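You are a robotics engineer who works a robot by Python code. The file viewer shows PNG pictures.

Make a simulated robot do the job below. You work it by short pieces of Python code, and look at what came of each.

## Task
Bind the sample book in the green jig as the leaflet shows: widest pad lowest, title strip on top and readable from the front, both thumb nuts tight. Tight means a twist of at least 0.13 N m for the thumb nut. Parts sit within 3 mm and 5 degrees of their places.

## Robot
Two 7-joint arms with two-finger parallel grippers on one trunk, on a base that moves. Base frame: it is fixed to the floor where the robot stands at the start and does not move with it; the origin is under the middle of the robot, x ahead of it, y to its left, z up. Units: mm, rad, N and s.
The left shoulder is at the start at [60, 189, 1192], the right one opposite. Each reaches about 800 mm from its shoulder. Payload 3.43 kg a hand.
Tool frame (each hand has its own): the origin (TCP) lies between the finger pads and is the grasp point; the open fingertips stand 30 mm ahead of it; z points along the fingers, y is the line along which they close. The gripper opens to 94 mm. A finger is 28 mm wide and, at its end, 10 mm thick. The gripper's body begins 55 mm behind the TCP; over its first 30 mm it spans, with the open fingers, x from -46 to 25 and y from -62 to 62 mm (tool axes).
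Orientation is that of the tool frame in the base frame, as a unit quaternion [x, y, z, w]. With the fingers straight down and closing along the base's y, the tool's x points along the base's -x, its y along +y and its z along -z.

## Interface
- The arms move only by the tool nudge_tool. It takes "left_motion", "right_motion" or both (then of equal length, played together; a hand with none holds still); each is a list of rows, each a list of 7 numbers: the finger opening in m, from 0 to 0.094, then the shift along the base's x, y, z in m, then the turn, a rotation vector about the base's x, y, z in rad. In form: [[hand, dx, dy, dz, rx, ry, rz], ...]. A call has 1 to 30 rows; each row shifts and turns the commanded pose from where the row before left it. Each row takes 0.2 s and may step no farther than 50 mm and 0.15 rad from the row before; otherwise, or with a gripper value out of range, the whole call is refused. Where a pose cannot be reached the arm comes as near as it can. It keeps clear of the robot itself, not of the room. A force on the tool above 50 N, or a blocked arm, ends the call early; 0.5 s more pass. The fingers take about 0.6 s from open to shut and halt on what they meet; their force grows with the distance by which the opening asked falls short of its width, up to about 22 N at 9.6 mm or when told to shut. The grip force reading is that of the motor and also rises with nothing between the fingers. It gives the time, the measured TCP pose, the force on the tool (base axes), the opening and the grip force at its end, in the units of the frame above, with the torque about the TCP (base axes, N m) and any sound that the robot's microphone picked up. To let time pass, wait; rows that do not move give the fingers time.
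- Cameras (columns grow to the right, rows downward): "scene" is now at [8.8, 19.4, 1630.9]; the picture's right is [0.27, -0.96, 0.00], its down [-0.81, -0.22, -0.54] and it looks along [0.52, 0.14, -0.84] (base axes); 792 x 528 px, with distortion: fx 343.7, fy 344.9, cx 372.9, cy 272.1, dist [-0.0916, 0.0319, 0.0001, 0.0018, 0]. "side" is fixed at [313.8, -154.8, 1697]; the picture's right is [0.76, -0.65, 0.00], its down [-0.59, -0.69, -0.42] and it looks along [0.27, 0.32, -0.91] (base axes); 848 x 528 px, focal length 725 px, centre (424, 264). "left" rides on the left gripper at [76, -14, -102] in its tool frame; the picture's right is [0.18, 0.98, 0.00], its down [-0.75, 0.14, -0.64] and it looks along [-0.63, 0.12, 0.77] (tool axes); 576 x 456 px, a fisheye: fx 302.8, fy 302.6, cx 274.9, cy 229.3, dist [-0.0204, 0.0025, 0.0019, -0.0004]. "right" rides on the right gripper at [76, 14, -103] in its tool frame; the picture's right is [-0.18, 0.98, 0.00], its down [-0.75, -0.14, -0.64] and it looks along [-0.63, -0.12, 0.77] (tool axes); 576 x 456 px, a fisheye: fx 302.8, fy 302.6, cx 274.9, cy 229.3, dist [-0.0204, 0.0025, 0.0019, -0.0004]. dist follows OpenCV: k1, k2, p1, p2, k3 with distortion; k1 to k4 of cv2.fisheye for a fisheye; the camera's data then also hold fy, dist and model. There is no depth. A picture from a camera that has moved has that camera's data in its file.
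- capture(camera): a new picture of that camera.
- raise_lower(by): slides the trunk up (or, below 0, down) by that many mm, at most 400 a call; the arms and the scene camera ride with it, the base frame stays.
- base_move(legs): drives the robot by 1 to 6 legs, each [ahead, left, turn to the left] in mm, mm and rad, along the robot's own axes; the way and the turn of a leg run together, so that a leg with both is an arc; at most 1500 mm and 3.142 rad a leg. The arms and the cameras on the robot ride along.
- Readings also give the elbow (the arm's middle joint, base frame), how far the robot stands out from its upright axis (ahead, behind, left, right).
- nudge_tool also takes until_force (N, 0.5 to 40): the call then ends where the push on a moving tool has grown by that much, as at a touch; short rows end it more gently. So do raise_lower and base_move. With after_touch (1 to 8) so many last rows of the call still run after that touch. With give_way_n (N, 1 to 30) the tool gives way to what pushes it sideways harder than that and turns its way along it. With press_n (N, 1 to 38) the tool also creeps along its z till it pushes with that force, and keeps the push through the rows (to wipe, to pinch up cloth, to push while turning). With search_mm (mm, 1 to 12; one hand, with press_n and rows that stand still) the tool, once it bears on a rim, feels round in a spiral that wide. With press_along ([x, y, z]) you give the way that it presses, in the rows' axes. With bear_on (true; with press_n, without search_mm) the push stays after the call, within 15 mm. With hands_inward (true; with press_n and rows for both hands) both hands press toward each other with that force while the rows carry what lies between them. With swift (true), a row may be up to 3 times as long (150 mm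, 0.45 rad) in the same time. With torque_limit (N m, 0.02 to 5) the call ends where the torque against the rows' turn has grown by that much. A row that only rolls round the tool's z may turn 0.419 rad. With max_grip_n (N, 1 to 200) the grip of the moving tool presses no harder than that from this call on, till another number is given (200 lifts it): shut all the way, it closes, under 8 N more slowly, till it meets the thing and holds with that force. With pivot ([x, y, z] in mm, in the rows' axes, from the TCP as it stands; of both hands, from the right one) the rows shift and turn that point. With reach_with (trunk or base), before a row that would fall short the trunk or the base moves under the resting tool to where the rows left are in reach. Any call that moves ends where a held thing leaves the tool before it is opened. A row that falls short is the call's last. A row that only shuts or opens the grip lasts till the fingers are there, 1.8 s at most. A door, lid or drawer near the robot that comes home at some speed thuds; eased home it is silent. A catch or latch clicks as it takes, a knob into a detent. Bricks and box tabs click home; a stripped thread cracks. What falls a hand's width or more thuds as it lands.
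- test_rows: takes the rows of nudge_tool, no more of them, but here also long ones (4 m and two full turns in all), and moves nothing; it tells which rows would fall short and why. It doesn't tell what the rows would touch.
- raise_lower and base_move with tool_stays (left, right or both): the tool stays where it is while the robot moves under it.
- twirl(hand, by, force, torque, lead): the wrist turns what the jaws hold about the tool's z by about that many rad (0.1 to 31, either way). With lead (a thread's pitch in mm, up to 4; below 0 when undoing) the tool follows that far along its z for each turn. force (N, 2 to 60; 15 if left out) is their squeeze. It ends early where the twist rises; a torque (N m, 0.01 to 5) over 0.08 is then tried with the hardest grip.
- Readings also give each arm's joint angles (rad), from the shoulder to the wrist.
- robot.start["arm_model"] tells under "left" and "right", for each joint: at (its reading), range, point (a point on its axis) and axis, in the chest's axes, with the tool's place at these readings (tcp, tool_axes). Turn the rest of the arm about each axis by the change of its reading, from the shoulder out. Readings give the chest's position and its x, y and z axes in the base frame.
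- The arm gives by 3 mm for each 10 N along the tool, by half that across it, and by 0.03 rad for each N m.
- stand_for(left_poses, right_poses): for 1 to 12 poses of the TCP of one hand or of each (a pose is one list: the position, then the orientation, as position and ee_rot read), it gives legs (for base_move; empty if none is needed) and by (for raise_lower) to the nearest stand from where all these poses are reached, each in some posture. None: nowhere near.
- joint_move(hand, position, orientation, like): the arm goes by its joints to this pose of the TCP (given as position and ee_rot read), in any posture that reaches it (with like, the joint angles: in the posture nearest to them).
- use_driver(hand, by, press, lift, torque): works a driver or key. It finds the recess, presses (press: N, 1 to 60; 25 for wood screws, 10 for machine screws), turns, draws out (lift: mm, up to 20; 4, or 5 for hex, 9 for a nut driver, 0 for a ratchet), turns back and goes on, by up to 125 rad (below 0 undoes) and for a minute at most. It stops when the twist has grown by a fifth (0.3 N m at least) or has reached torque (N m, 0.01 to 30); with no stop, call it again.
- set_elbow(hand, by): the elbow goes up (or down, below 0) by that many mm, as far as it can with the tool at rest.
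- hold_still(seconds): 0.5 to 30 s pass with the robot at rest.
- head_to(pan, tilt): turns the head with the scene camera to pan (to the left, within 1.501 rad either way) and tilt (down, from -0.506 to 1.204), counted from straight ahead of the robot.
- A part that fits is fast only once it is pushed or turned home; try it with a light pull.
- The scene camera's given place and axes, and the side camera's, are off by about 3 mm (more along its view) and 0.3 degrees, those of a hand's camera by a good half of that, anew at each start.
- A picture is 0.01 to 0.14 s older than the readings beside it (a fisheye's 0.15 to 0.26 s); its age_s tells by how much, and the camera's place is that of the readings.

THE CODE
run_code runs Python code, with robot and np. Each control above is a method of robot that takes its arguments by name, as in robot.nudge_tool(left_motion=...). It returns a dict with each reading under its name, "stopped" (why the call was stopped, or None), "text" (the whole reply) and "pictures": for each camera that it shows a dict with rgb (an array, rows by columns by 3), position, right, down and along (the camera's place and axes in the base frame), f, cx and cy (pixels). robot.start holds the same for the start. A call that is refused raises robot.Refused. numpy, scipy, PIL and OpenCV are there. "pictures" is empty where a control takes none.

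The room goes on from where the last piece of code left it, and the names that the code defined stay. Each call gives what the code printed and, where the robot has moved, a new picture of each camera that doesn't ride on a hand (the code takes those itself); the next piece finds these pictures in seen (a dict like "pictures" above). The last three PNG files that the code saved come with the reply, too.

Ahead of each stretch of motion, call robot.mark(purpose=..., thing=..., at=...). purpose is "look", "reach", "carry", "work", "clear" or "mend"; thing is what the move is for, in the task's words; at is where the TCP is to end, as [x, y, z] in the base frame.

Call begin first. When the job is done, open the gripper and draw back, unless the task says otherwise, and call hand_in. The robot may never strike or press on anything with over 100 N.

Request:
begin()

```text
The code runs in /workdir/runs/start0.
time: 0.0
left_position: [332.1, 247.8, 1078.2]
left_ee_rot: [0.0, 1.0, -0.001, 0.0]
left_contact_force: [0.5, -0.2, 0.2]
left_torque: [0.02, -0.01, -0.01]
left_width: 94.2
left_grasp_force: 0.1
left_joint angles: [0.213, 0.052, 0.298, 2.19, 0.0, 0.602, -0.213]
left_elbow: [154.2, 207.7, 1487.8]
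right_position: [343.6, -69.0, 1035.6]
right_ee_rot: [0.0, 1.0, -0.001, 0.0]
right_contact_force: [0.9, -0.7, 0.2]
right_torque: [0.0, -0.02, 0.01]
right_width: 94.2
right_grasp_force: 0.0
right_joint angles: [-0.401, 0.276, 0.239, 2.15, -0.002, 0.476, 0.401]
right_elbow: [200.9, -134.1, 1467.9]
trunk travel left (down, up): [-764.0, 226.0]
robot x, y, heading: [-2.0, -1.1, -0.002]
stands out: [396.0, 255.0, 310.0, 274.0]
chest position: [2.3, 0.2, 1191.9]
chest axes: [[1.0, 0.0, -0.001], [0.0, 1.0, -0.0005], [0.001, 0.0005, 1.0]]
head pan, tilt: [0.271, 1.0]
at 0 s; pictures: scene, side
```

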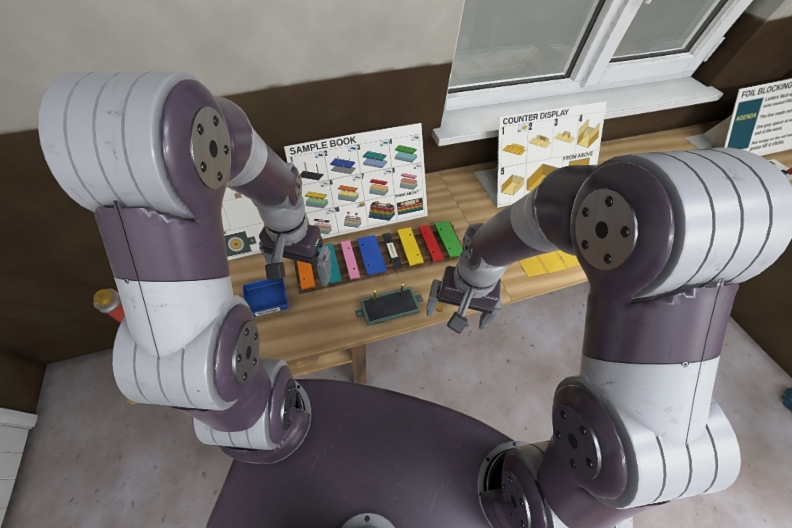

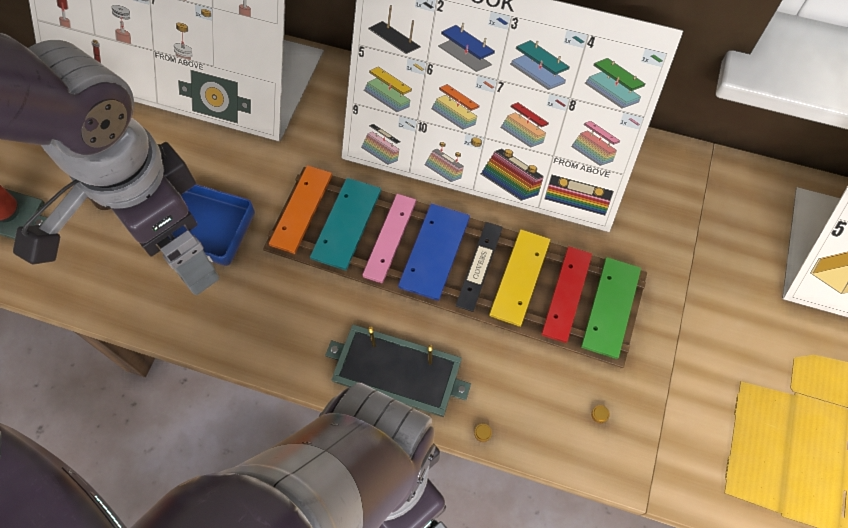

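```python
import cv2, json
from PIL import Image
S=robot.start
print(S.keys())
for k,v in S['pictures'].items():
    print(k,{a:(b if a!='rgb' else b.shape) for a,b in v.items()})
print(S['arm_model'])
def crop(p,x0,y0,x1,y1,s,name):
    im=p['rgb'] if isinstance(p,dict) else p
    c=cv2.resize(np.ascontiguousarray(im[y0:y1,x0:x1]),None,fx=s,fy=s,interpolation=cv2.INTER_CUBIC)
    Image.fromarray(c).save(name)
sd=S['pictures']['side']; sc=S['pictures']['scene']
crop(sd,330,0,700,240,4,'a.png')
crop(sd,250,150,670,460,3.5,'b.png')
crop(sc,270,110,480,340,5,'c.png')
```

```text
dict_keys(['stopped', 'text', 'time', 'left_position', 'left_ee_rot', 'left_contact_force', 'left_torque', 'left_width', 'left_grasp_force', 'left_joint angles', 'left_elbow', 'right_position', 'right_ee_rot', 'right_contact_force', 'right_torque', 'right_width', 'right_grasp_force', 'right_joint angles', 'right_elbow', 'trunk travel left (down, up)', 'robot x, y, heading', 'stands out', 'chest position', 'chest axes', 'head pan, tilt', 'pictures', 'arm_model'])
scene {'position': array([   8.8,   19.4, 1630.9]), 'right': array([ 2.667e-01, -9.638e-01,  2.000e-04]), 'down': array([-0.8115, -0.2247, -0.5395]), 'along': array([ 0.52  ,  0.1437, -0.842 ]), 'f': 343.7, 'cx': 372.9, 'cy': 272.1, 'fy': 344.9, 'dist': array([-0.0916,  0.0319,  0.0001,  0.0018,  0.    ]), 'model': 'radial', 'age_s': 0.044, 'rgb': (528, 792, 3)}
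right {'position': array([ 267.1,  -54.7, 1137.4]), 'right': array([ 0.1855,  0.9827, -0.0018]), 'down': array([ 0.7539, -0.1411,  0.6417]), 'along': array([ 0.6303, -0.1204, -0.767 ]), 'f': 302.8, 'cx': 274.9, 'cy': 229.3, 'fy': 302.6, 'dist': array([-0.0204,  0.0025,  0.0019, -0.0004]), 'model': 'fisheye', 'age_s': 0.223, 'rgb': (456, 576, 3)}
left {'position': array([ 254.6,  234.5, 1182.1]), 'right': array([-1.836e-01,  9.830e-01, -4.000e-04]), 'down': array([0.7542, 0.1412, 0.6413]), 'along': array([ 0.6305,  0.1174, -0.7673]), 'f': 302.8, 'cx': 274.9, 'cy': 229.3, 'fy': 302.6, 'dist': array([-0.0204,  0.0025,  0.0019, -0.0004]), 'model': 'fisheye', 'age_s': 0.225, 'rgb': (456, 576, 3)}
side {'position': array([ 313.8, -154.8, 1697. ]), 'right': array([ 0.7591, -0.651 ,  0.    ]), 'down': array([-0.5914, -0.6896, -0.4181]), 'along': array([ 0.2722,  0.3174, -0.9084]), 'f': 725.3, 'cx': 424.0, 'cy': 264.0, 'age_s': 0.108, 'rgb': (528, 848, 3)}
{'left': {'at': [0.21223, 0.05166, 0.29863, 2.18969, -0.00017, 0.60161, -0.21223], 'range': [[-2.25147, 2.25147], [-0.31416, 2.70526], [-0.45379, 1.65806], [0.03491, 2.56563], [-2.86234, 2.86234], [-2.00713, 0.95993], [-3.00197, 3.00197]], 'point': [[58.9, 188.3, -99.4], [58.8, 188.2, 0.6], [66.7, 189.9, 159.1], [151.6, 208.2, 296.4], [227.5, 224.5, 244.8], [329.4, 246.5, 93.2], [329.5, 246.6, 23.2]], 'axis': [[-0.001, -0.0005, 1.0], [-0.2107, 0.9775, 0.0003], [-0.2107, 0.9775, 0.0003], [-0.2107, 0.9775, 0.0003], [-0.5541, -0.1196, 0.8238], [-0.2106, 0.9776, 0.0003], [-0.001, -0.0005, 1.0]], 'slides': [False, False, False, False, False, False, False], 'tcp': [329.6, 246.7, -111.8], 'tool_axes': [[-1.0, 0.0, -0.001], [0.0, 1.0, 0.0005], [0.001, 0.0005, -1.0]]}, 'right': {'at': [-0.40143, 0.27576, 0.23894, 2.15025, -0.00087, 0.47665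, 0.4023], 'range': [[-2.25147, 2.25147], [-0.31416, 2.70526], [-0.45379, 1.65806], [0.03491, 2.56563], [-2.86234, 2.86234], [-2.00713, 0.95993], [-3.00197, 3.00197]], 'point': [[58.9, -189.4, -99.6], [58.8, -189.4, 0.4], [98.4, -172.6, 153.2], [198.1, -130.3, 274.4], [263.0, -102.7, 213.5], [340.9, -69.7, 50.2], [340.9, -69.7, -19.8]], 'axis': [[0.001, 0.0005, -1.0], [-0.3907, 0.9205, 0.0001], [-0.3907, 0.9205, 0.0001], [-0.3907, 0.9205, 0.0001], [0.4232, 0.1797, -0.8881], [-0.3914, 0.9202, -0.0004], [0.0012, 0.0001, -1.0]], 'slides': [False, False, False, False, False, False, False], 'tcp': [341.1, -69.7, -154.8], 'tool_axes': [[-1.0, 0.0001, -0.0012], [0.0001, 1.0, 0.0001], [0.0012, 0.0001, -1.0]]}}
at 0 s; pictures: a.png, b.png, c.png
```

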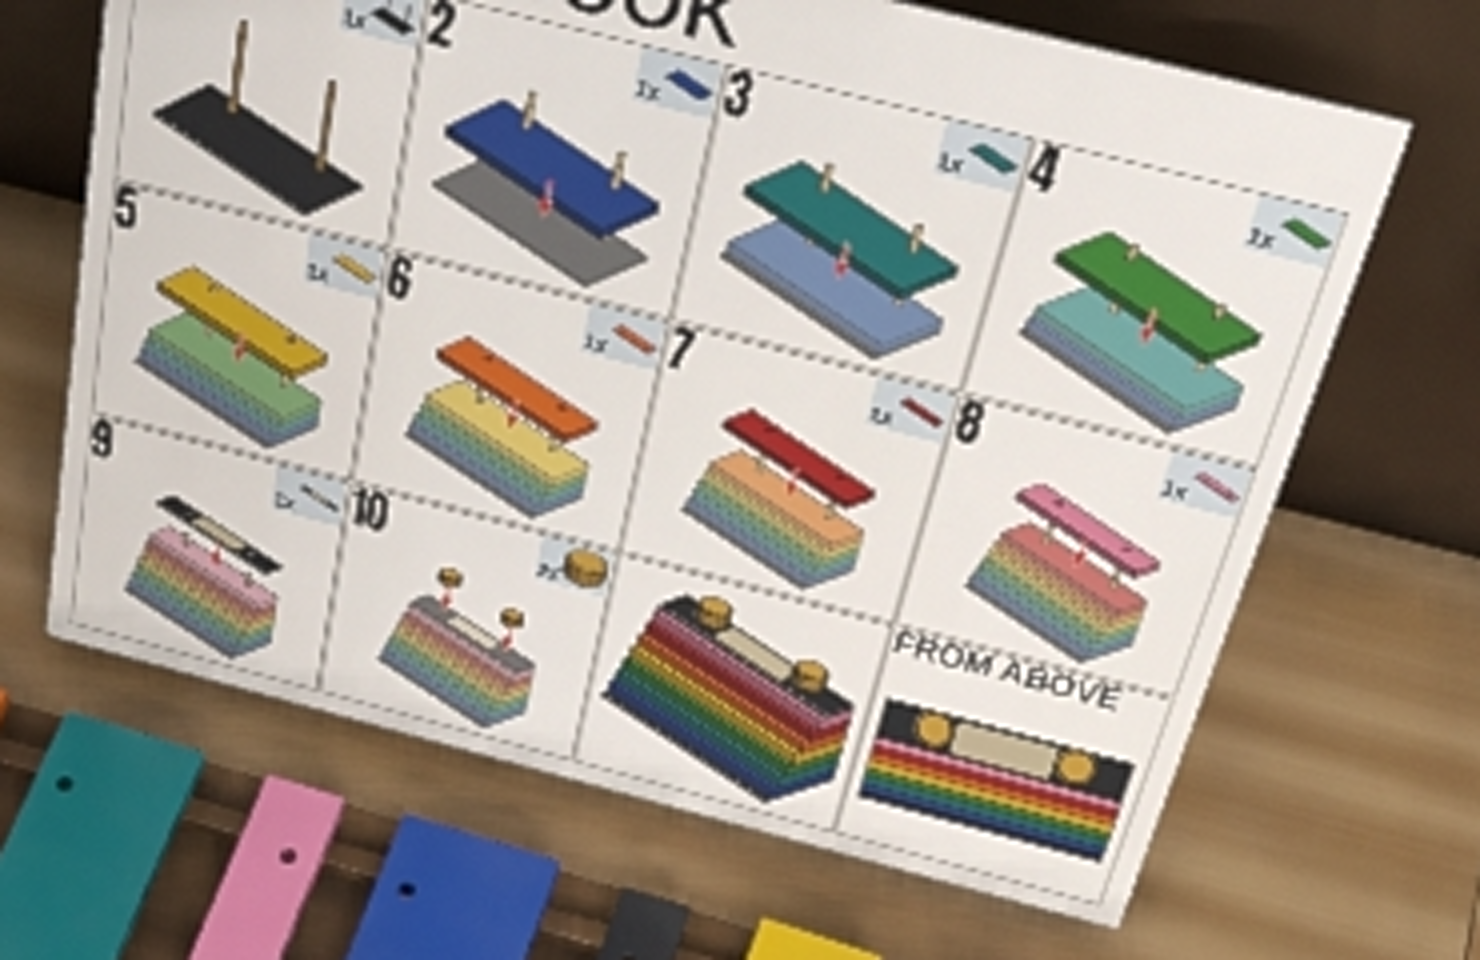

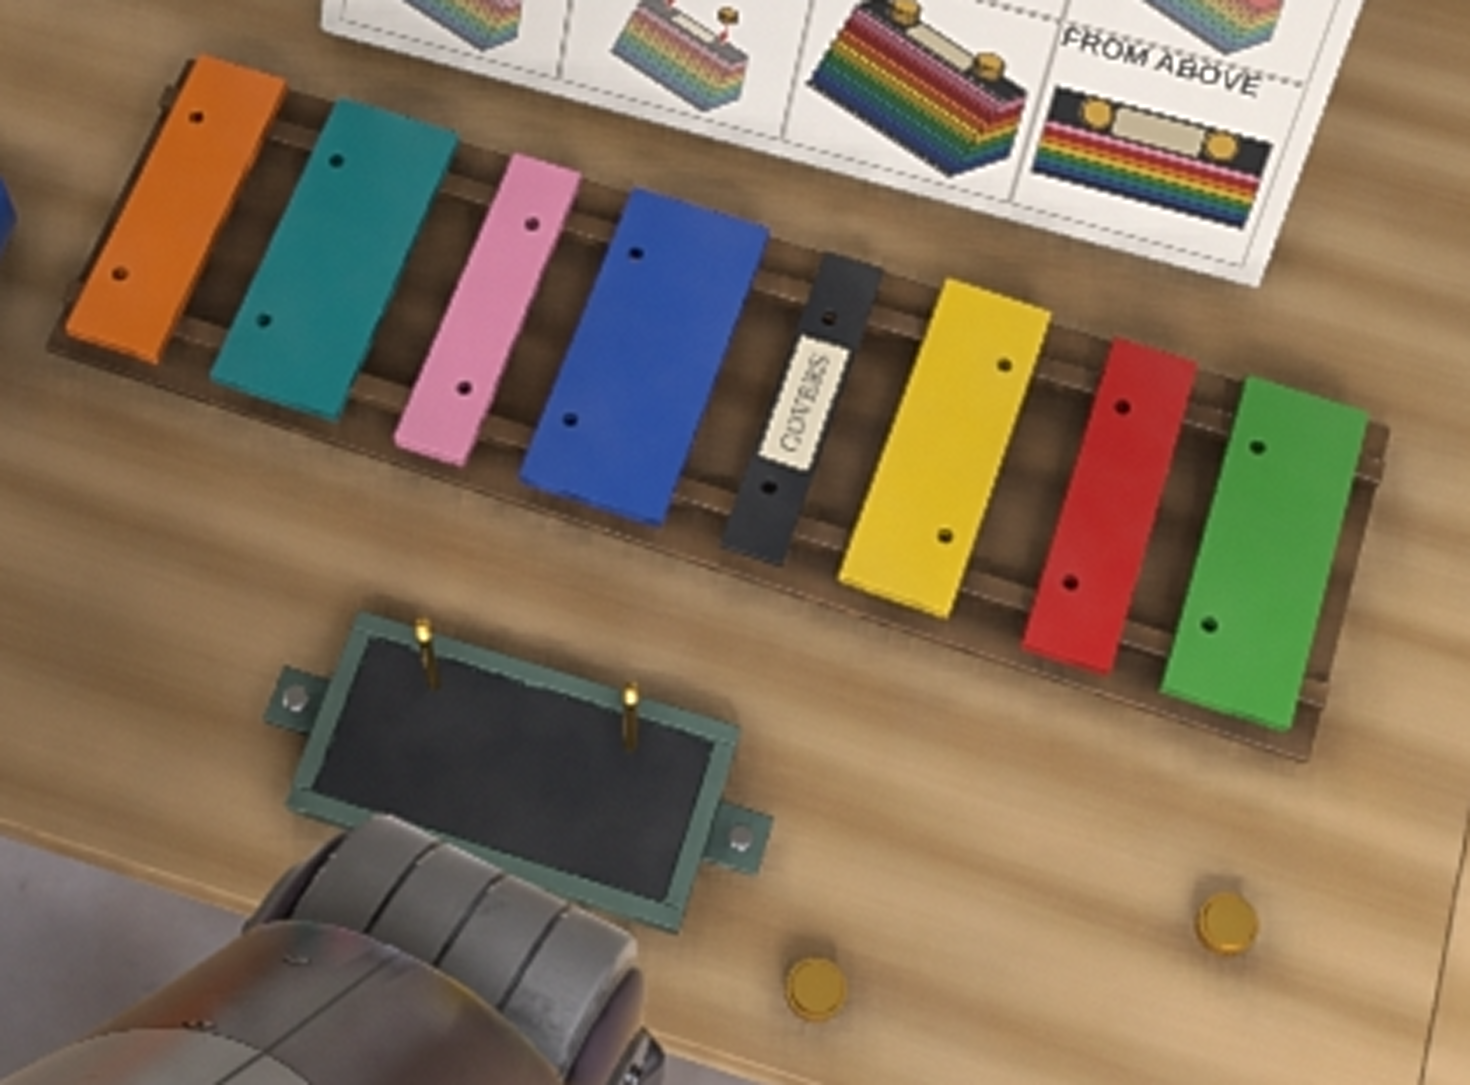

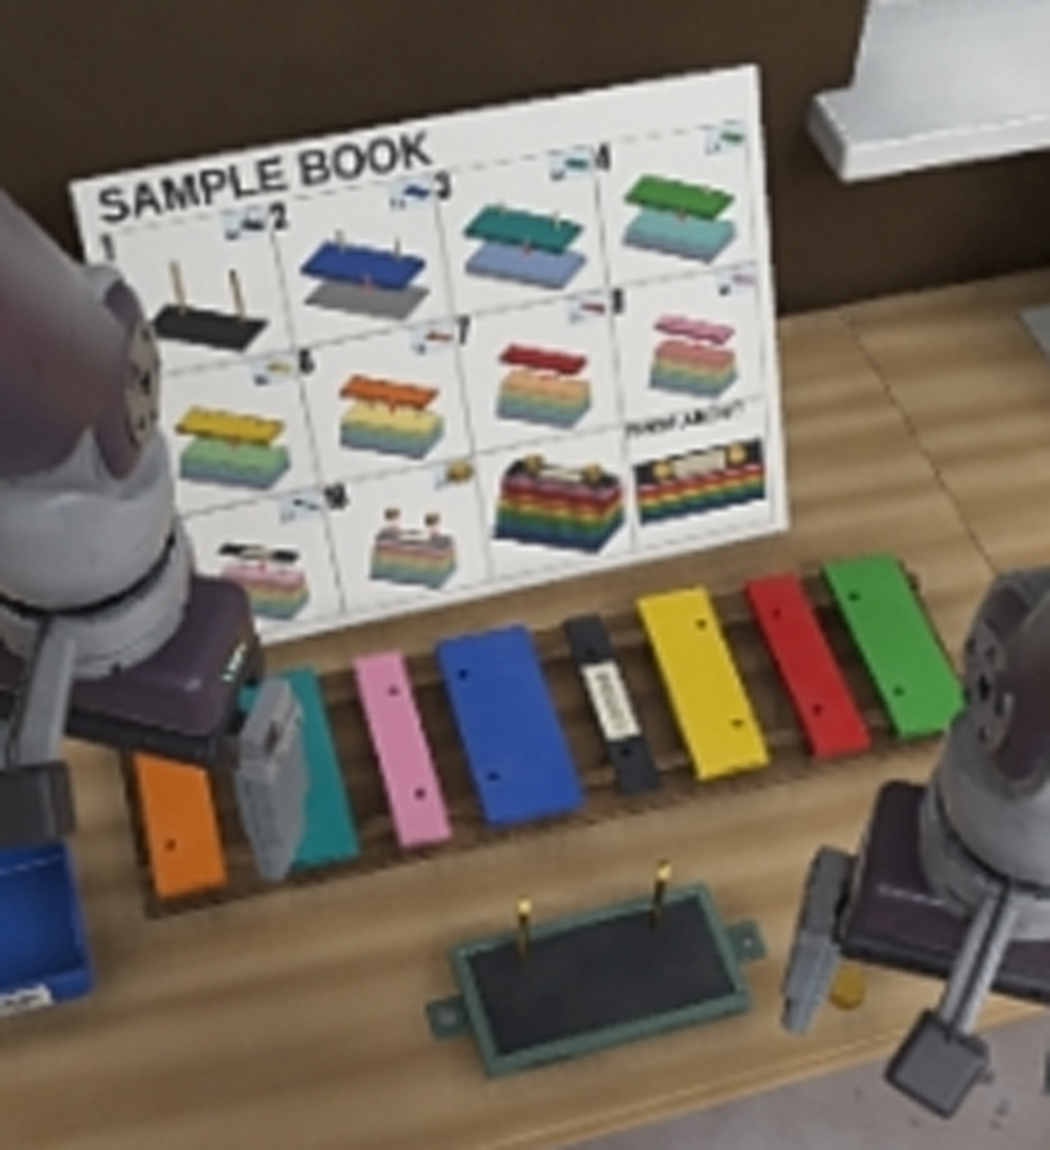

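```python
def ray(p,u,v):
    K=np.array([[p['f'],0,p['cx']],[0,p.get('fy',p['f']),p['cy']],[0,0,1.]])
    pt=np.array([[[u,v]]],float)
    m=p.get('model')
    if m=='fisheye': n=cv2.fisheye.undistortPoints(pt,K,np.array(p['dist'],float))[0,0]
    elif m: n=cv2.undistortPointsIter(pt,K,np.array(p['dist'],float),None,None,(3,100,1e-9))[0,0]
    else: n=[(u-p['cx'])/p['f'],(v-p['cy'])/p['f']]
    d=np.array(p['right'])*n[0]+np.array(p['down'])*n[1]+np.array(p['along'])
    return np.array(p['position'],float),d/np.linalg.norm(d)
def proj(p,X):
    X=np.atleast_2d(np.array(X,float))-np.array(p['position'])
    C=np.stack([X@p['right'],X@p['down'],X@p['along']],1)
    K=np.array([[p['f'],0,p['cx']],[0,p.get('fy',p['f']),p['cy']],[0,0,1.]])
    m=p.get('model')
    if m=='fisheye': r=cv2.fisheye.projectPoints(C[None],np.zeros(3),np.zeros(3),K,np.array(p['dist'],float))[0][0]
    else: r=cv2.projectPoints(C,np.zeros(3),np.zeros(3),K,np.array(p['dist'],float) if m else np.zeros(5))[0][:,0]
    return r
def onz(p,u,v,z):
    o,d=ray(p,u,v); return o+d*(z-o[2])/d[2]
def tri(obs):
    A=np.zeros((3,3));b=np.zeros(3);R=[]
    for p,u,v in obs:
        o,d=ray(p,u,v);M=np.eye(3)-np.outer(d,d);A+=M;b+=M@o;R.append((o,M))
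    X=np.linalg.solve(A,b)
    return X,[round(float(np.linalg.norm(M@(X-o))),2) for o,M in R]
np.set_printoptions(precision=2,suppress=True)
crop(S['pictures']['left'],0,0,576,456,2.5,'a.png')
crop(S['pictures']['right'],0,0,576,456,2.5,'b.png')
def fb(x,y): return (250+(x+.5)/3.5-.5,150+(y+.5)/3.5-.5)
def fc(x,y): return (270+(x+.5)/5-.5,110+(y+.5)/5-.5)
pairs={'postL':((423,630),(524,908)),'postR':((630,693),(663,869)),
'blueF':((636,253),(463,674)),'blueN':((570,419),(492,776)),'yelF':((1004,365),(701,624)),'yelN':((945,536),(737,723)),
'grF':((1257,447),(854,597)),'grN':((1209,625),(898,692)),'orN':((119,273),(171,845)),'pinkF':((531,224),(393,690)),'pinkN':((464,388),(420,793)),
'boltL':((294,698),(447,1017)),'boltR':((741,838),(745,941)),'nut':((816,985),(846,985)),'backFL':((372,637),(462,958)),'backFR':((716,742),(697,893)),'backNL':((312,788),(499,1057)),'backNR':((664,902),(737,991))}
for k,(a,b) in pairs.items():
    print(k,*tri([(sd,*fb(*a)),(sc,*fc(*b))]))
```

```text
postL [472.69 141.41 779.06] [2.35, 2.35]
postR [515.52  70.14 784.03] [2.95, 2.95]
blueF [660.7  233.87 725.46] [3.2, 3.2]
blueN [588.45 192.99 724.67] [3.69, 3.69]
yelF [744.23  91.49 725.13] [3.14, 3.14]
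yelN [671.87  51.84 723.23] [3.2, 3.2]
grF [800.23  -4.23 720.13] [2.77, 2.77]
grN [727.54 -45.83 720.26] [3.09, 3.09]
orN [484.18 370.07 728.62] [3.11, 3.11]
pinkF [634.86 273.93 726.91] [3.28, 3.28]
pinkN [563.55 233.   725.3 ] [3.75, 3.75]
boltL [426.64 175.33 710.27] [2.9, 2.9]
boltR [527.41  15.22 703.36] [3.12, 3.12]
nut [508.36 -48.76 714.18] [2.85, 2.85]
backFL [468.   177.55 706.45] [3.97, 3.97]
backFR [543.2   49.33 718.41] [4.15, 4.15]
backNL [408.37 138.7  715.1 ] [2.2, 2.2]
backNR [484.35  13.13 719.3 ] [3.14, 3.14]
at 0 s; pictures: a.png, b.png
```

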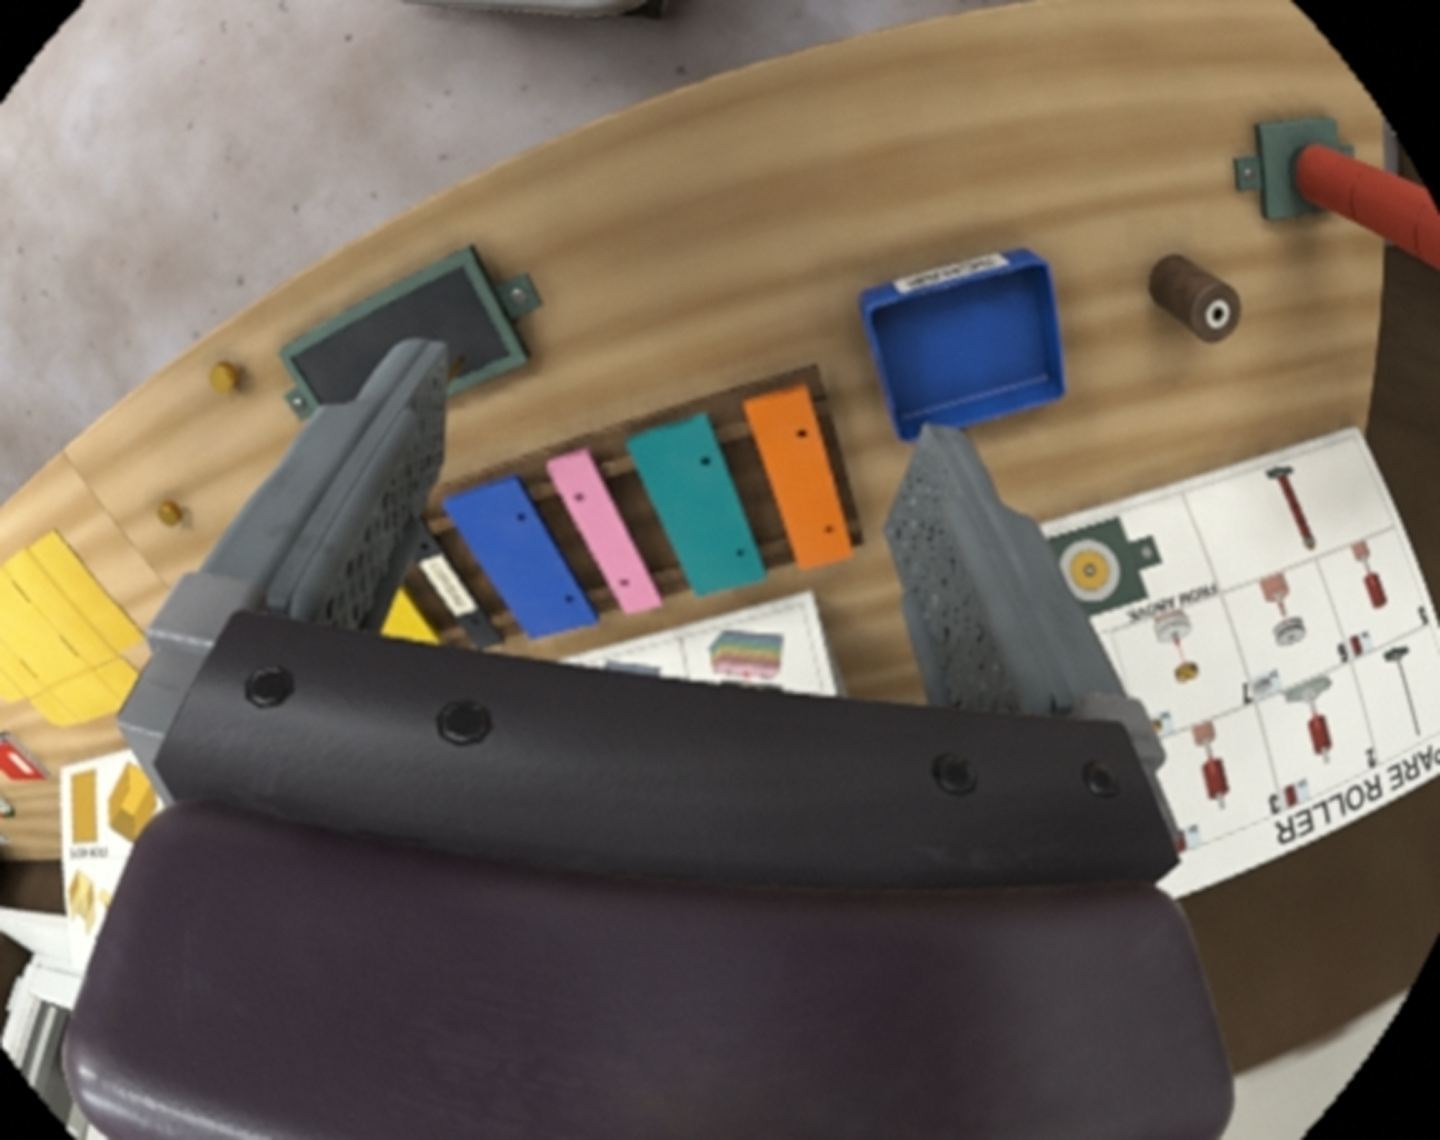

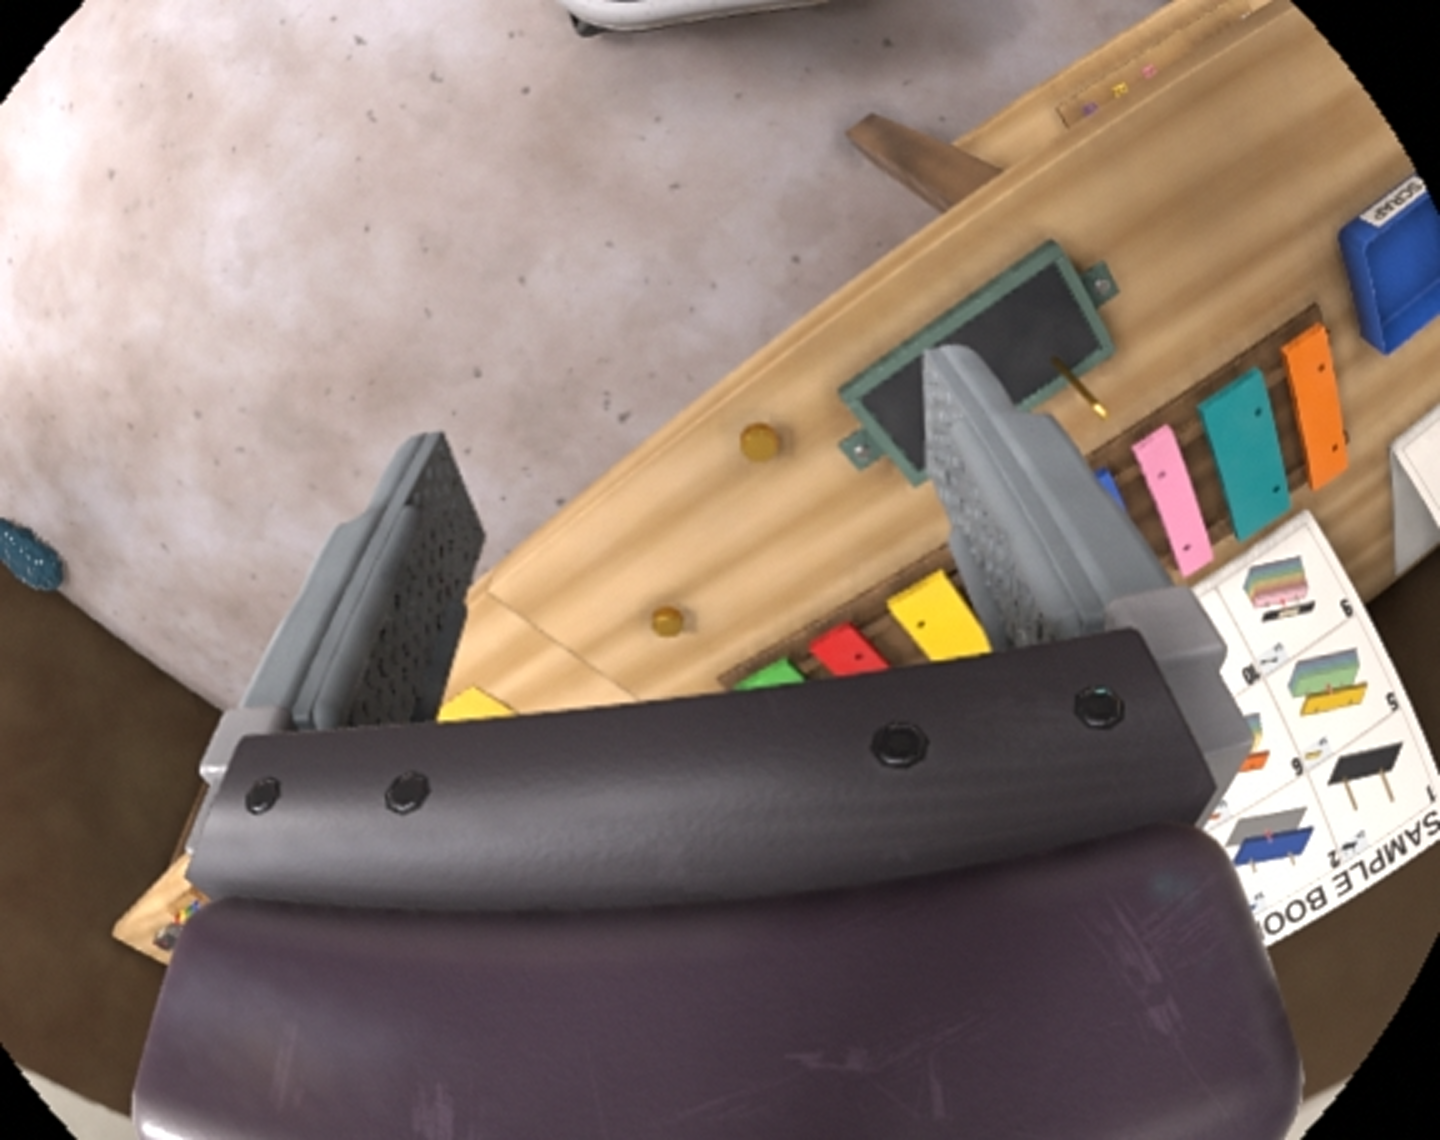

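```python
from scipy.spatial.transform import Rotation as Rot
from scipy.optimize import least_squares
def blob(p,u,v,r=3):
    im=p['rgb'].astype(float).max(2)
    for it in range(4):
        x0,y0=int(round(u)),int(round(v)); R=int(np.ceil(r))+2
        yy,xx=np.mgrid[y0-R:y0+R+1,x0-R:x0+R+1]; w=im[y0-R:y0+R+1,x0-R:x0+R+1]
        d=np.hypot(xx-u,yy-v); bg=np.median(w[(d>r)&(d<r+1.5)])
        k=np.clip(bg-w-0.12*bg,0,None)*(d<=r)
        if k.sum()==0: break
        u,v=(k*xx).sum()/k.sum(),(k*yy).sum()/k.sum()
    return u,v
L0=S['pictures']['left'];R0=S['pictures']['right']
def fh(x,y): return ((x+.5)/2.5-.5,(y+.5)/2.5-.5)
O={'side':{},'scene':{},'left':{},'right':{}}
for k,a in dict(orF=(196,117),orN=(119,273),teF=(336,160),teN=(264,320),piF=(531,224),piN=(464,388),blF=(636,253),blN=(570,419),tiF=(829,318),tiN=(769,488),yeF=(1004,365),yeN=(945,536),reF=(1122,407),reN=(1070,582),grF=(1257,447),grN=(1209,625)).items(): O['side'][k]=blob(sd,*fb(*a),3.3)
for k,a in dict(postL=(423,630),postR=(630,693),boltL=(294,698),boltR=(741,838),nut1=(816,985),nut2=(1228,920),backFL=(372,637),backFR=(716,742),backNL=(312,788),backNR=(664,902)).items(): O['side'][k]=fb(*a)
for k,a in dict(blF=(463,674),blN=(492,776),yeF=(701,624),yeN=(737,723),grF=(854,597),grN=(898,692),orN=(171,845),piF=(393,690),piN=(420,793),reF=(778,613),reN=(818,709)).items(): O['scene'][k]=blob(sc,*fc(*a),2)
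for k,a in dict(postL=(524,908),postR=(663,869),boltL=(447,1017),boltR=(745,941),backFL=(462,958),backFR=(697,893),backNL=(499,1057),backNR=(737,991)).items(): O['scene'][k]=fc(*a)
for k,a in dict(orN=(802,433),orF=(829,529),teN=(706,461),teF=(740,552),piN=(579,496),piF=(624,582),blN=(521,517),blF=(569,598)).items(): O['left'][k]=blob(L0,*fh(*a),3)
for k,a in dict(boltL=(517,295),boltR=(297,402),nut1=(222,378),nut2=(168,514),backFL=(507,351),backNL=(463,266),backNR=(295,359)).items(): O['left'][k]=fh(*a)
for k,a in dict(orN=(1321,367),orF=(1335,447),teN=(1259,412),teF=(1277,488),piN=(1162,473),piF=(1187,547),yeN=(921,624),reN=(859,656)).items(): O['right'][k]=blob(R0,*fh(*a),3)
for k,a in dict(boltL=(1102,286),boltR=(861,451),nut1=(760,444),nut2=(667,624),postL=(1102,412),backFL=(1097,347),backNL=(1054,262),backNR=(857,401)).items(): O['right'][k]=fh(*a)
names=list(O['side']);cams=list(O)
def pert(p,d):
    q=dict(p);R=Rot.from_rotvec(d[3:]).as_matrix()
    q['position']=p['position']+d[:3]
    for k in('right','down','along'):q[k]=R@p[k]
    return q
X0=np.array([tri([(S['pictures'][c],*O[c][n]) for c in cams if n in O[c]])[0] if sum(n in O[c] for c in cams)>1 else onz(sd,*O['side'][n],735) for n in names])
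hi=[i for i,n in enumerate(names) if len(n)==3 and n[:2]!='ti']
def res(x):
    X=x[25:].reshape(-1,3);r=[]
    for i,c in enumerate(cams):
        d=x[6*i:6*i+6];q=pert(S['pictures'][c],d);s=1 if i<2 else .6
        r+=list(d[:3]/(3*s))+list(d[3:]/(.005*s))
        for n,uv in O[c].items(): r+=list((proj(q,X[names.index(n)])[0]-uv)/(.25 if len(n)==3 else .8))
    r+=list((X[hi,2]-x[24])/.2)
    r+=[(X[names.index(n),2]-x[24]+4)/1 for n in('tiF','tiN')]
    return np.array(r)
sol=least_squares(res,np.r_[np.zeros(24),735,X0.ravel()],x_scale='jac')
print(sol.cost,sol.x[:24].reshape(4,6)*[1,1,1,57.3,57.3,57.3])
P0=dict(zip(names,sol.x[25:].reshape(-1,3)))
for n in names:print(n,P0[n])
for n in 'or te pi bl ti ye re gr'.split():
    d=P0[n+'F']-P0[n+'N'];print(n,np.linalg.norm(d),np.degrees(np.arctan2(d[1],d[0])))
d=P0['postL']-P0['postR'];print(np.linalg.norm(d),np.degrees(np.arctan2(d[1],d[0]))-90)
d=P0['boltL']-P0['boltR'];print(np.linalg.norm(d),np.degrees(np.arctan2(d[1],d[0]))-90)
sdc=pert(sd,sol.x[:6]);dside=sol.x[:6].copy()
```

```text
17.07991954242361 [[-1.94  0.74  0.7   0.03  0.24 -0.12]
 [ 2.2  -3.51  0.27 -0.4  -0.11 -0.21]
 [ 0.66  0.58 -0.04 -0.   -0.03  0.08]
 [-0.76  0.42 -0.31  0.04 -0.01  0.04]]
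orF [541.65 388.55 762.58]
orN [472.07 349.05 762.59]
teF [573.54 332.5  762.61]
teN [504.32 292.81 762.55]
piF [616.65 255.   762.56]
piN [547.1  215.36 762.58]
blF [640.44 216.34 762.56]
blN [570.63 176.38 762.56]
tiF [681.56 142.44 758.57]
tiN [612.74 102.93 758.57]
yeF [720.43  79.21 762.59]
yeN [650.11  41.04 762.56]
reF [743.37  34.39 762.6 ]
reN [673.72  -5.3  762.58]
grF [771.45 -13.21 762.56]
grN [702.03 -52.88 762.57]
postL [459.63 127.76 818.2 ]
postR [501.6   59.9  817.65]
boltL [415.69 160.55 749.08]
boltR [510.54   5.8  746.97]
nut1 [493.86 -54.42 750.75]
nut2 [ 627.61 -137.53  749.67]
backFL [453.52 158.83 752.03]
backFR [527.26  38.83 755.74]
backNL [398.64 126.26 752.68]
backNR [473.69   6.07 749.53]
or 80.0044155203786 29.582608245253027
te 79.78382866307577 29.82691234349566
pi 80.05375844271826 29.6755740178319
bl 80.44050275959825 29.781294368696624
ti 79.35530350526186 29.86560639097125
ye 80.01283164528567 28.491116371650516
re 80.16518786553875 29.676651062182383
gr 79.95215070865898 29.743819019748663
79.78231081828464 31.737050019036758
181.51679343255665 31.50527214348847
at 0 s; pictures: none, as the robot has not moved
```

```python
TH=np.radians(29.75); A=np.array([np.cos(TH),np.sin(TH),0]); Lv=np.array([-np.sin(TH),np.cos(TH),0])
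def al(P): P=np.array(P,float); return np.array([P@A,P@Lv,P[2]])
def W(a,l,z): return a*A+l*Lv+np.array([0,0,z])
def ortho(p,a0,a1,l0,l1,z,s):
    aa=a1-(np.arange(int((a1-a0)*s))+.5)/s; ll=l1-(np.arange(int((l1-l0)*s))+.5)/s
    X=aa[:,None,None]*A+ll[None,:,None]*Lv+[0,0,z]
    uv=proj(p,X.reshape(-1,3)).reshape(len(aa),len(ll),2).astype(np.float32)
    return cv2.remap(p['rgb'],uv[...,0],uv[...,1],cv2.INTER_CUBIC),aa,ll
for n in names: print(n,al(P0[n]))
im,aa,ll=ortho(sdc,330,780,-500,150,762.5,2.4);Image.fromarray(im).save('a.png')
# edges
PAD={}
for n in 'or te pi bl ti ye re gr'.split():
    hF,hN=al(P0[n+'F']),al(P0[n+'N']);c=(hF+hN)/2
    im,aa,ll=ortho(sdc,c[0]-90,c[0]+90,c[1]-80,c[1]+80,c[2],4);im=im.astype(float)
    out=[]
    for da in (-55,55):
        row=im[np.abs(aa-c[0]-da)<5].mean(0);i0=len(ll)//2;ref=row[i0];d=np.linalg.norm(row-ref,axis=1)
        e=[]
        for sg in(-1,1):
            i=i0
            while d[i]<25:i+=sg
            top=d[i+sg*12];i-=sg*8
            while d[i]<top/2:i+=sg
            e.append(ll[i]+sg*.125)
        out.append(e)
    out=np.array(out);print(n,c,out.ravel(),'w',(out[:,0]-out[:,1]),'mid',out.mean())
    PAD[n]=dict(c=W(c[0],out.mean(),c[2]),w=(out[:,0]-out[:,1]).mean())
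for uv in[(0,303),(200,369),(500,468),(640,513)]:print(al(onz(sdc,*uv,742)))
print(al(tri([(sdc,342,158),(L0,*fh(812,593))])[0]),al(tri([(sdc,683,30),(pert(sc,sol.x[6:12]),*fc(757,66))])[0]))
def quat(yaw): return (Rot.from_euler('z',yaw)*Rot.from_quat([0,1,0,0])).as_quat()
def pose(P,yaw): return [float(x) for x in list(P)+list(quat(yaw))]
J=(P0['postL']+P0['postR'])/2
ps=[pose(PAD['or']['c']+[0,0,23],TH),pose(PAD['gr']['c']+[0,0,23],TH),pose(PAD['or']['c']+[0,0,100],TH),pose(PAD['gr']['c']+[0,0,100],TH),pose(J+[0,0,60],TH-1.57),pose(J+[0,0,60],TH+1.57),pose(J+[0,0,-40],TH-1.57),pose(P0['nut2']+[0,0,23],TH)]
print(robot.stand_for(right_poses=ps)['text'])
print(robot.stand_for(left_poses=ps)['text'])
print(robot.stand_for(left_poses=[ps[0],ps[2],ps[4],ps[5],ps[6]],right_poses=[ps[1],ps[3],ps[4],ps[5],ps[7]])['text'])
```

```text
orF [663.06  68.56 762.58]
orN [583.06  68.8  762.59]
teF [662.93   4.07 762.61]
teN [583.15   3.97 762.55]
piF [661.91 -84.61 762.56]
piN [581.86 -84.5  762.58]
blF [ 663.38 -129.97  762.56]
blN [ 582.94 -130.02  762.56]
tiF [ 662.41 -214.53  758.57]
tiN [ 583.06 -214.69  758.57]
yeF [ 664.78 -288.72  762.59]
yeN [ 584.79 -286.96  762.56]
reF [ 662.46 -339.01  762.6 ]
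reN [ 582.3  -338.91  762.58]
grF [ 663.21 -394.27  762.56]
grN [ 583.26 -394.27  762.57]
postL [ 462.45 -117.16  818.2 ]
postR [ 465.21 -196.89  817.65]
boltL [440.57 -66.88 749.08]
boltR [ 446.13 -248.3   746.97]
nut1 [ 401.76 -292.31  750.75]
nut2 [ 476.64 -430.84  749.67]
backFL [472.56 -87.15 752.03]
backFR [ 477.04 -227.92  755.74]
backNL [408.75 -88.19 752.68]
backNR [ 414.27 -229.78  749.53]
or [623.06  68.68 762.58] [79.93 39.18 80.18 38.93] w [40.75 41.25] mid 59.55498834537741
te [623.04   4.02 762.58] [ 15.27 -40.23  15.52 -40.98] w [55.5 56.5] mid -12.605801212550091
pi [621.88 -84.55 762.57] [-65.55 -96.3  -65.3  -96.3 ] w [30.75 31.  ] mid -80.8664765157214
bl [ 623.16 -130.    762.56] [-118.75 -179.25 -118.5  -179.5 ] w [60.5 61. ] mid -148.99537455790949
ti [ 622.73 -214.61  758.57] [-203.36 -229.86 -202.86 -230.11] w [26.5  27.25] mid -216.54816045716422
ye [ 624.78 -287.84  762.57] [-252.34 -298.09 -254.59 -300.34] w [45.75 45.75] mid -276.3387714394347
re [ 622.38 -338.96  762.59] [-327.71 -362.96 -327.71 -362.71] w [35.25 35.  ] mid -345.27445975408756
gr [ 623.24 -394.27  762.57] [-383.27 -433.52 -383.02 -433.52] w [50.25 50.5 ] mid -408.3321385608856
[348.22 407.09 742.  ]
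[355.93  95.59 742.  ]
[ 366.4  -327.51  742.  ]
[ 372.29 -508.66  742.  ]
[733.67  41.32 742.78] [ 895.82 -375.5  1004.83]
legs: [[150.0, 75.0, 0.0], [0.0, 0.0, 0.524]]
by: -100.0
legs: [[225.0, -150.0, 0.0]]
by: -100.0
legs: [[300.0, -150.0, 0.0], [0.0, 0.0, 0.262]]
by: 0.0
at 0 s; pictures: scene, side, a.png
```

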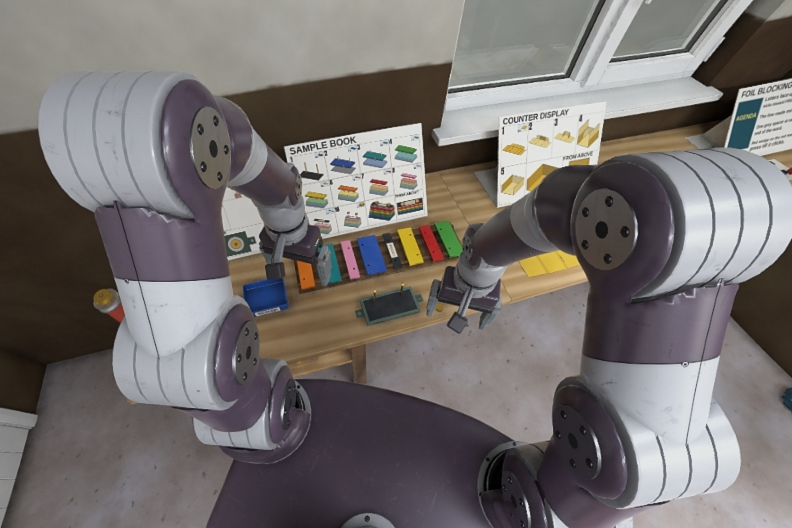

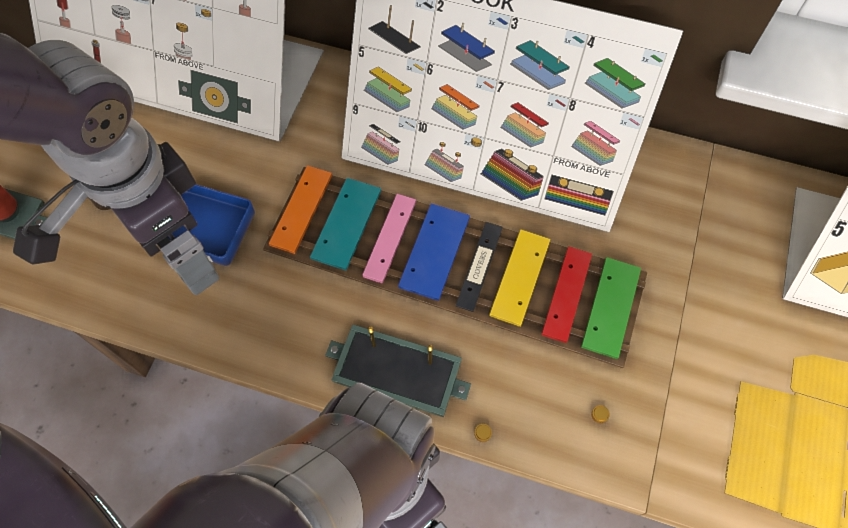

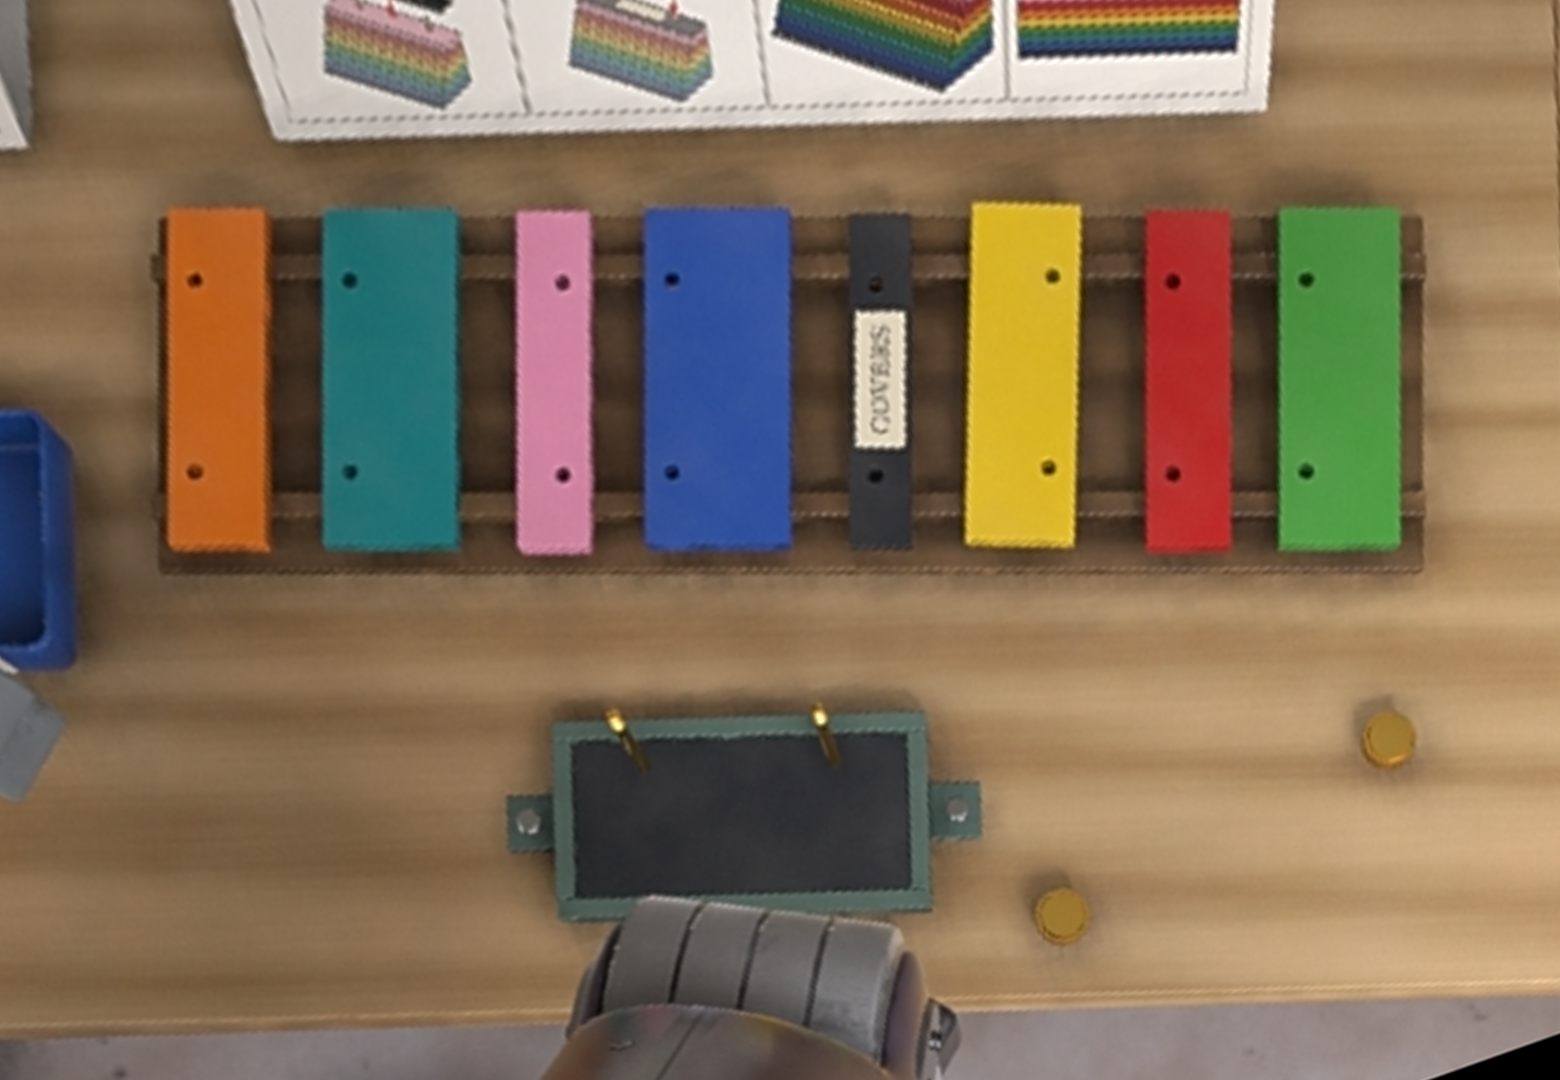

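```python
AM=S['arm_model']['right']
def fk(q):
    R=np.eye(3);t=np.zeros(3)
    for i in range(7):
        Ri=Rot.from_rotvec(np.array(AM['axis'][i])*(q[i]-AM['at'][i])).as_matrix();p=np.array(AM['point'][i])
        t=t+R@(p-Ri@p);R=R@Ri
    return R@np.array(AM['tcp'])+t,R@np.array(AM['tool_axes']).T
rg=np.array(AM['range'])
def ik(P,yaw):
    Rt=Rot.from_quat(quat(yaw)).as_matrix()
    def f(q):
        p,R=fk(q);return np.r_[p-P,300*Rot.from_matrix(R@Rt.T).as_rotvec(),.3*(q-rg.mean(1))/(rg[:,1]-rg[:,0])]
    s=least_squares(f,AM['at'],bounds=(rg[:,0],rg[:,1]));return s.x,np.linalg.norm(s.fun[:6])
print('leg foot',al(onz(sdc,147,370,0)),al(onz(R0,*fh(862,125),0)))
for dz in(0,-80):
  print(dz)
  for nm,P,y in[('or',(623,60,786),0),('or',(623,60,880),0),('gr',(623,-408,786),0),('jig',(445,-157,785),-1.54),('jig',(445,-157,870),1.6),('nut',(402,-292,774),0),('nut2',(477,-431,774),0)]:
    print(nm,*ik(np.array(P)-[125,10,1192+dz],y))
```

```text
leg foot [436.47 513.53   0.  ] [443.9  -54.64   0.  ]
0
or [-0.5   1.34  0.28  0.89  0.    0.64  0.5 ] 0.00016516434946179862
or [-0.5   1.04  0.33  1.07  0.    0.7   0.5 ] 0.00011686635443224984
gr [ 0.48  1.32  0.29  0.92 -0.    0.61 -0.48] 0.00015312998045692878
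jig [-0.09  0.87  0.69  1.78  0.   -0.19  1.62] 7.028130463569171e-05
jig [-0.09  0.57  0.65  1.99  0.01 -0.07 -1.52] 0.00017690845261345052
nut [ 0.48  0.9   0.71  1.79  0.   -0.26 -0.48] 3.747315691271148e-05
nut2 [ 0.71  1.05  0.52  1.36 -0.    0.21 -0.71] 6.096732415804083e-05
-80
or [-0.5   1.08  0.33  1.05  0.    0.68  0.5 ] 0.00012073396169067826
or [-0.5   0.85  0.33  1.15  0.    0.82  0.5 ] 0.0001065421535266531
gr [ 0.48  1.06  0.34  1.08 -0.    0.67 -0.48] 0.00011368041954570187
jig [-0.09  0.59  0.66  1.98  0.   -0.08  1.62] 0.0001657149587271694
jig [-0.09  0.3   0.58  2.13 -0.    0.14 -1.51] 0.00012646298565047737
nut [ 0.48  0.62  0.68  2.    0.01 -0.16 -0.48] 5.8256274288604836e-05
nut2 [ 0.71  0.8   0.53  1.53 -0.    0.29 -0.71] 5.46977526215924e-05
at 0 s; pictures: none, as the robot has not moved
```

```python
for z in(0,100,250):
    print(z,onz(R0,*fh(590,36),z),onz(R0,*fh(700,18),z),onz(L0,*fh(660,16),z),onz(L0,*fh(520,8),z))
for z in(0,300,600): print(al(onz(sc,358,380,z)),al(onz(R0,*fh(872,114),z)))
for nm,P,y in[('or',(623,60,786),0),('or',(623,60,880),0),('gr',(623,-408,786),0)]:
    print(nm,*ik(np.array(P)-[110,12,1192],y))
crop(sd,455,215,510,315,10,'a.png');crop(sd,340,310,460,390,10,'b.png');crop(sd,460,390,620,450,8,'c.png')
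```

```text
0 [ 213.02 -185.94    0.  ] [218.44 -30.74   0.  ] [204.67 183.63   0.  ] [215.67 -21.89   0.  ]
100 [ 217.77 -174.4   100.  ] [222.72 -32.85 100.  ] [208.89 187.93 100.  ] [218.96  -0.2  100.  ]
250 [ 224.9 -157.1  250. ] [229.14 -36.01 250.  ] [215.23 194.39 250.  ] [223.9   32.33 250.  ]
[461.89 -28.06   0.  ] [438.62 -31.91   0.  ]
[380.1 -20.6 300. ] [376.93 -70.98 300.  ]
[298.31 -13.14 600.  ] [ 315.25 -110.05  600.  ]
or [-0.48  1.4   0.23  0.82  0.    0.69  0.48] 0.00020120381355148893
or [-0.48  1.09  0.3   1.    0.    0.75  0.48] 0.00013598091502030232
gr [ 0.47  1.38  0.24  0.84 -0.    0.68 -0.47] 0.00019039553249558142
at 0 s; pictures: a.png, b.png, c.png
```

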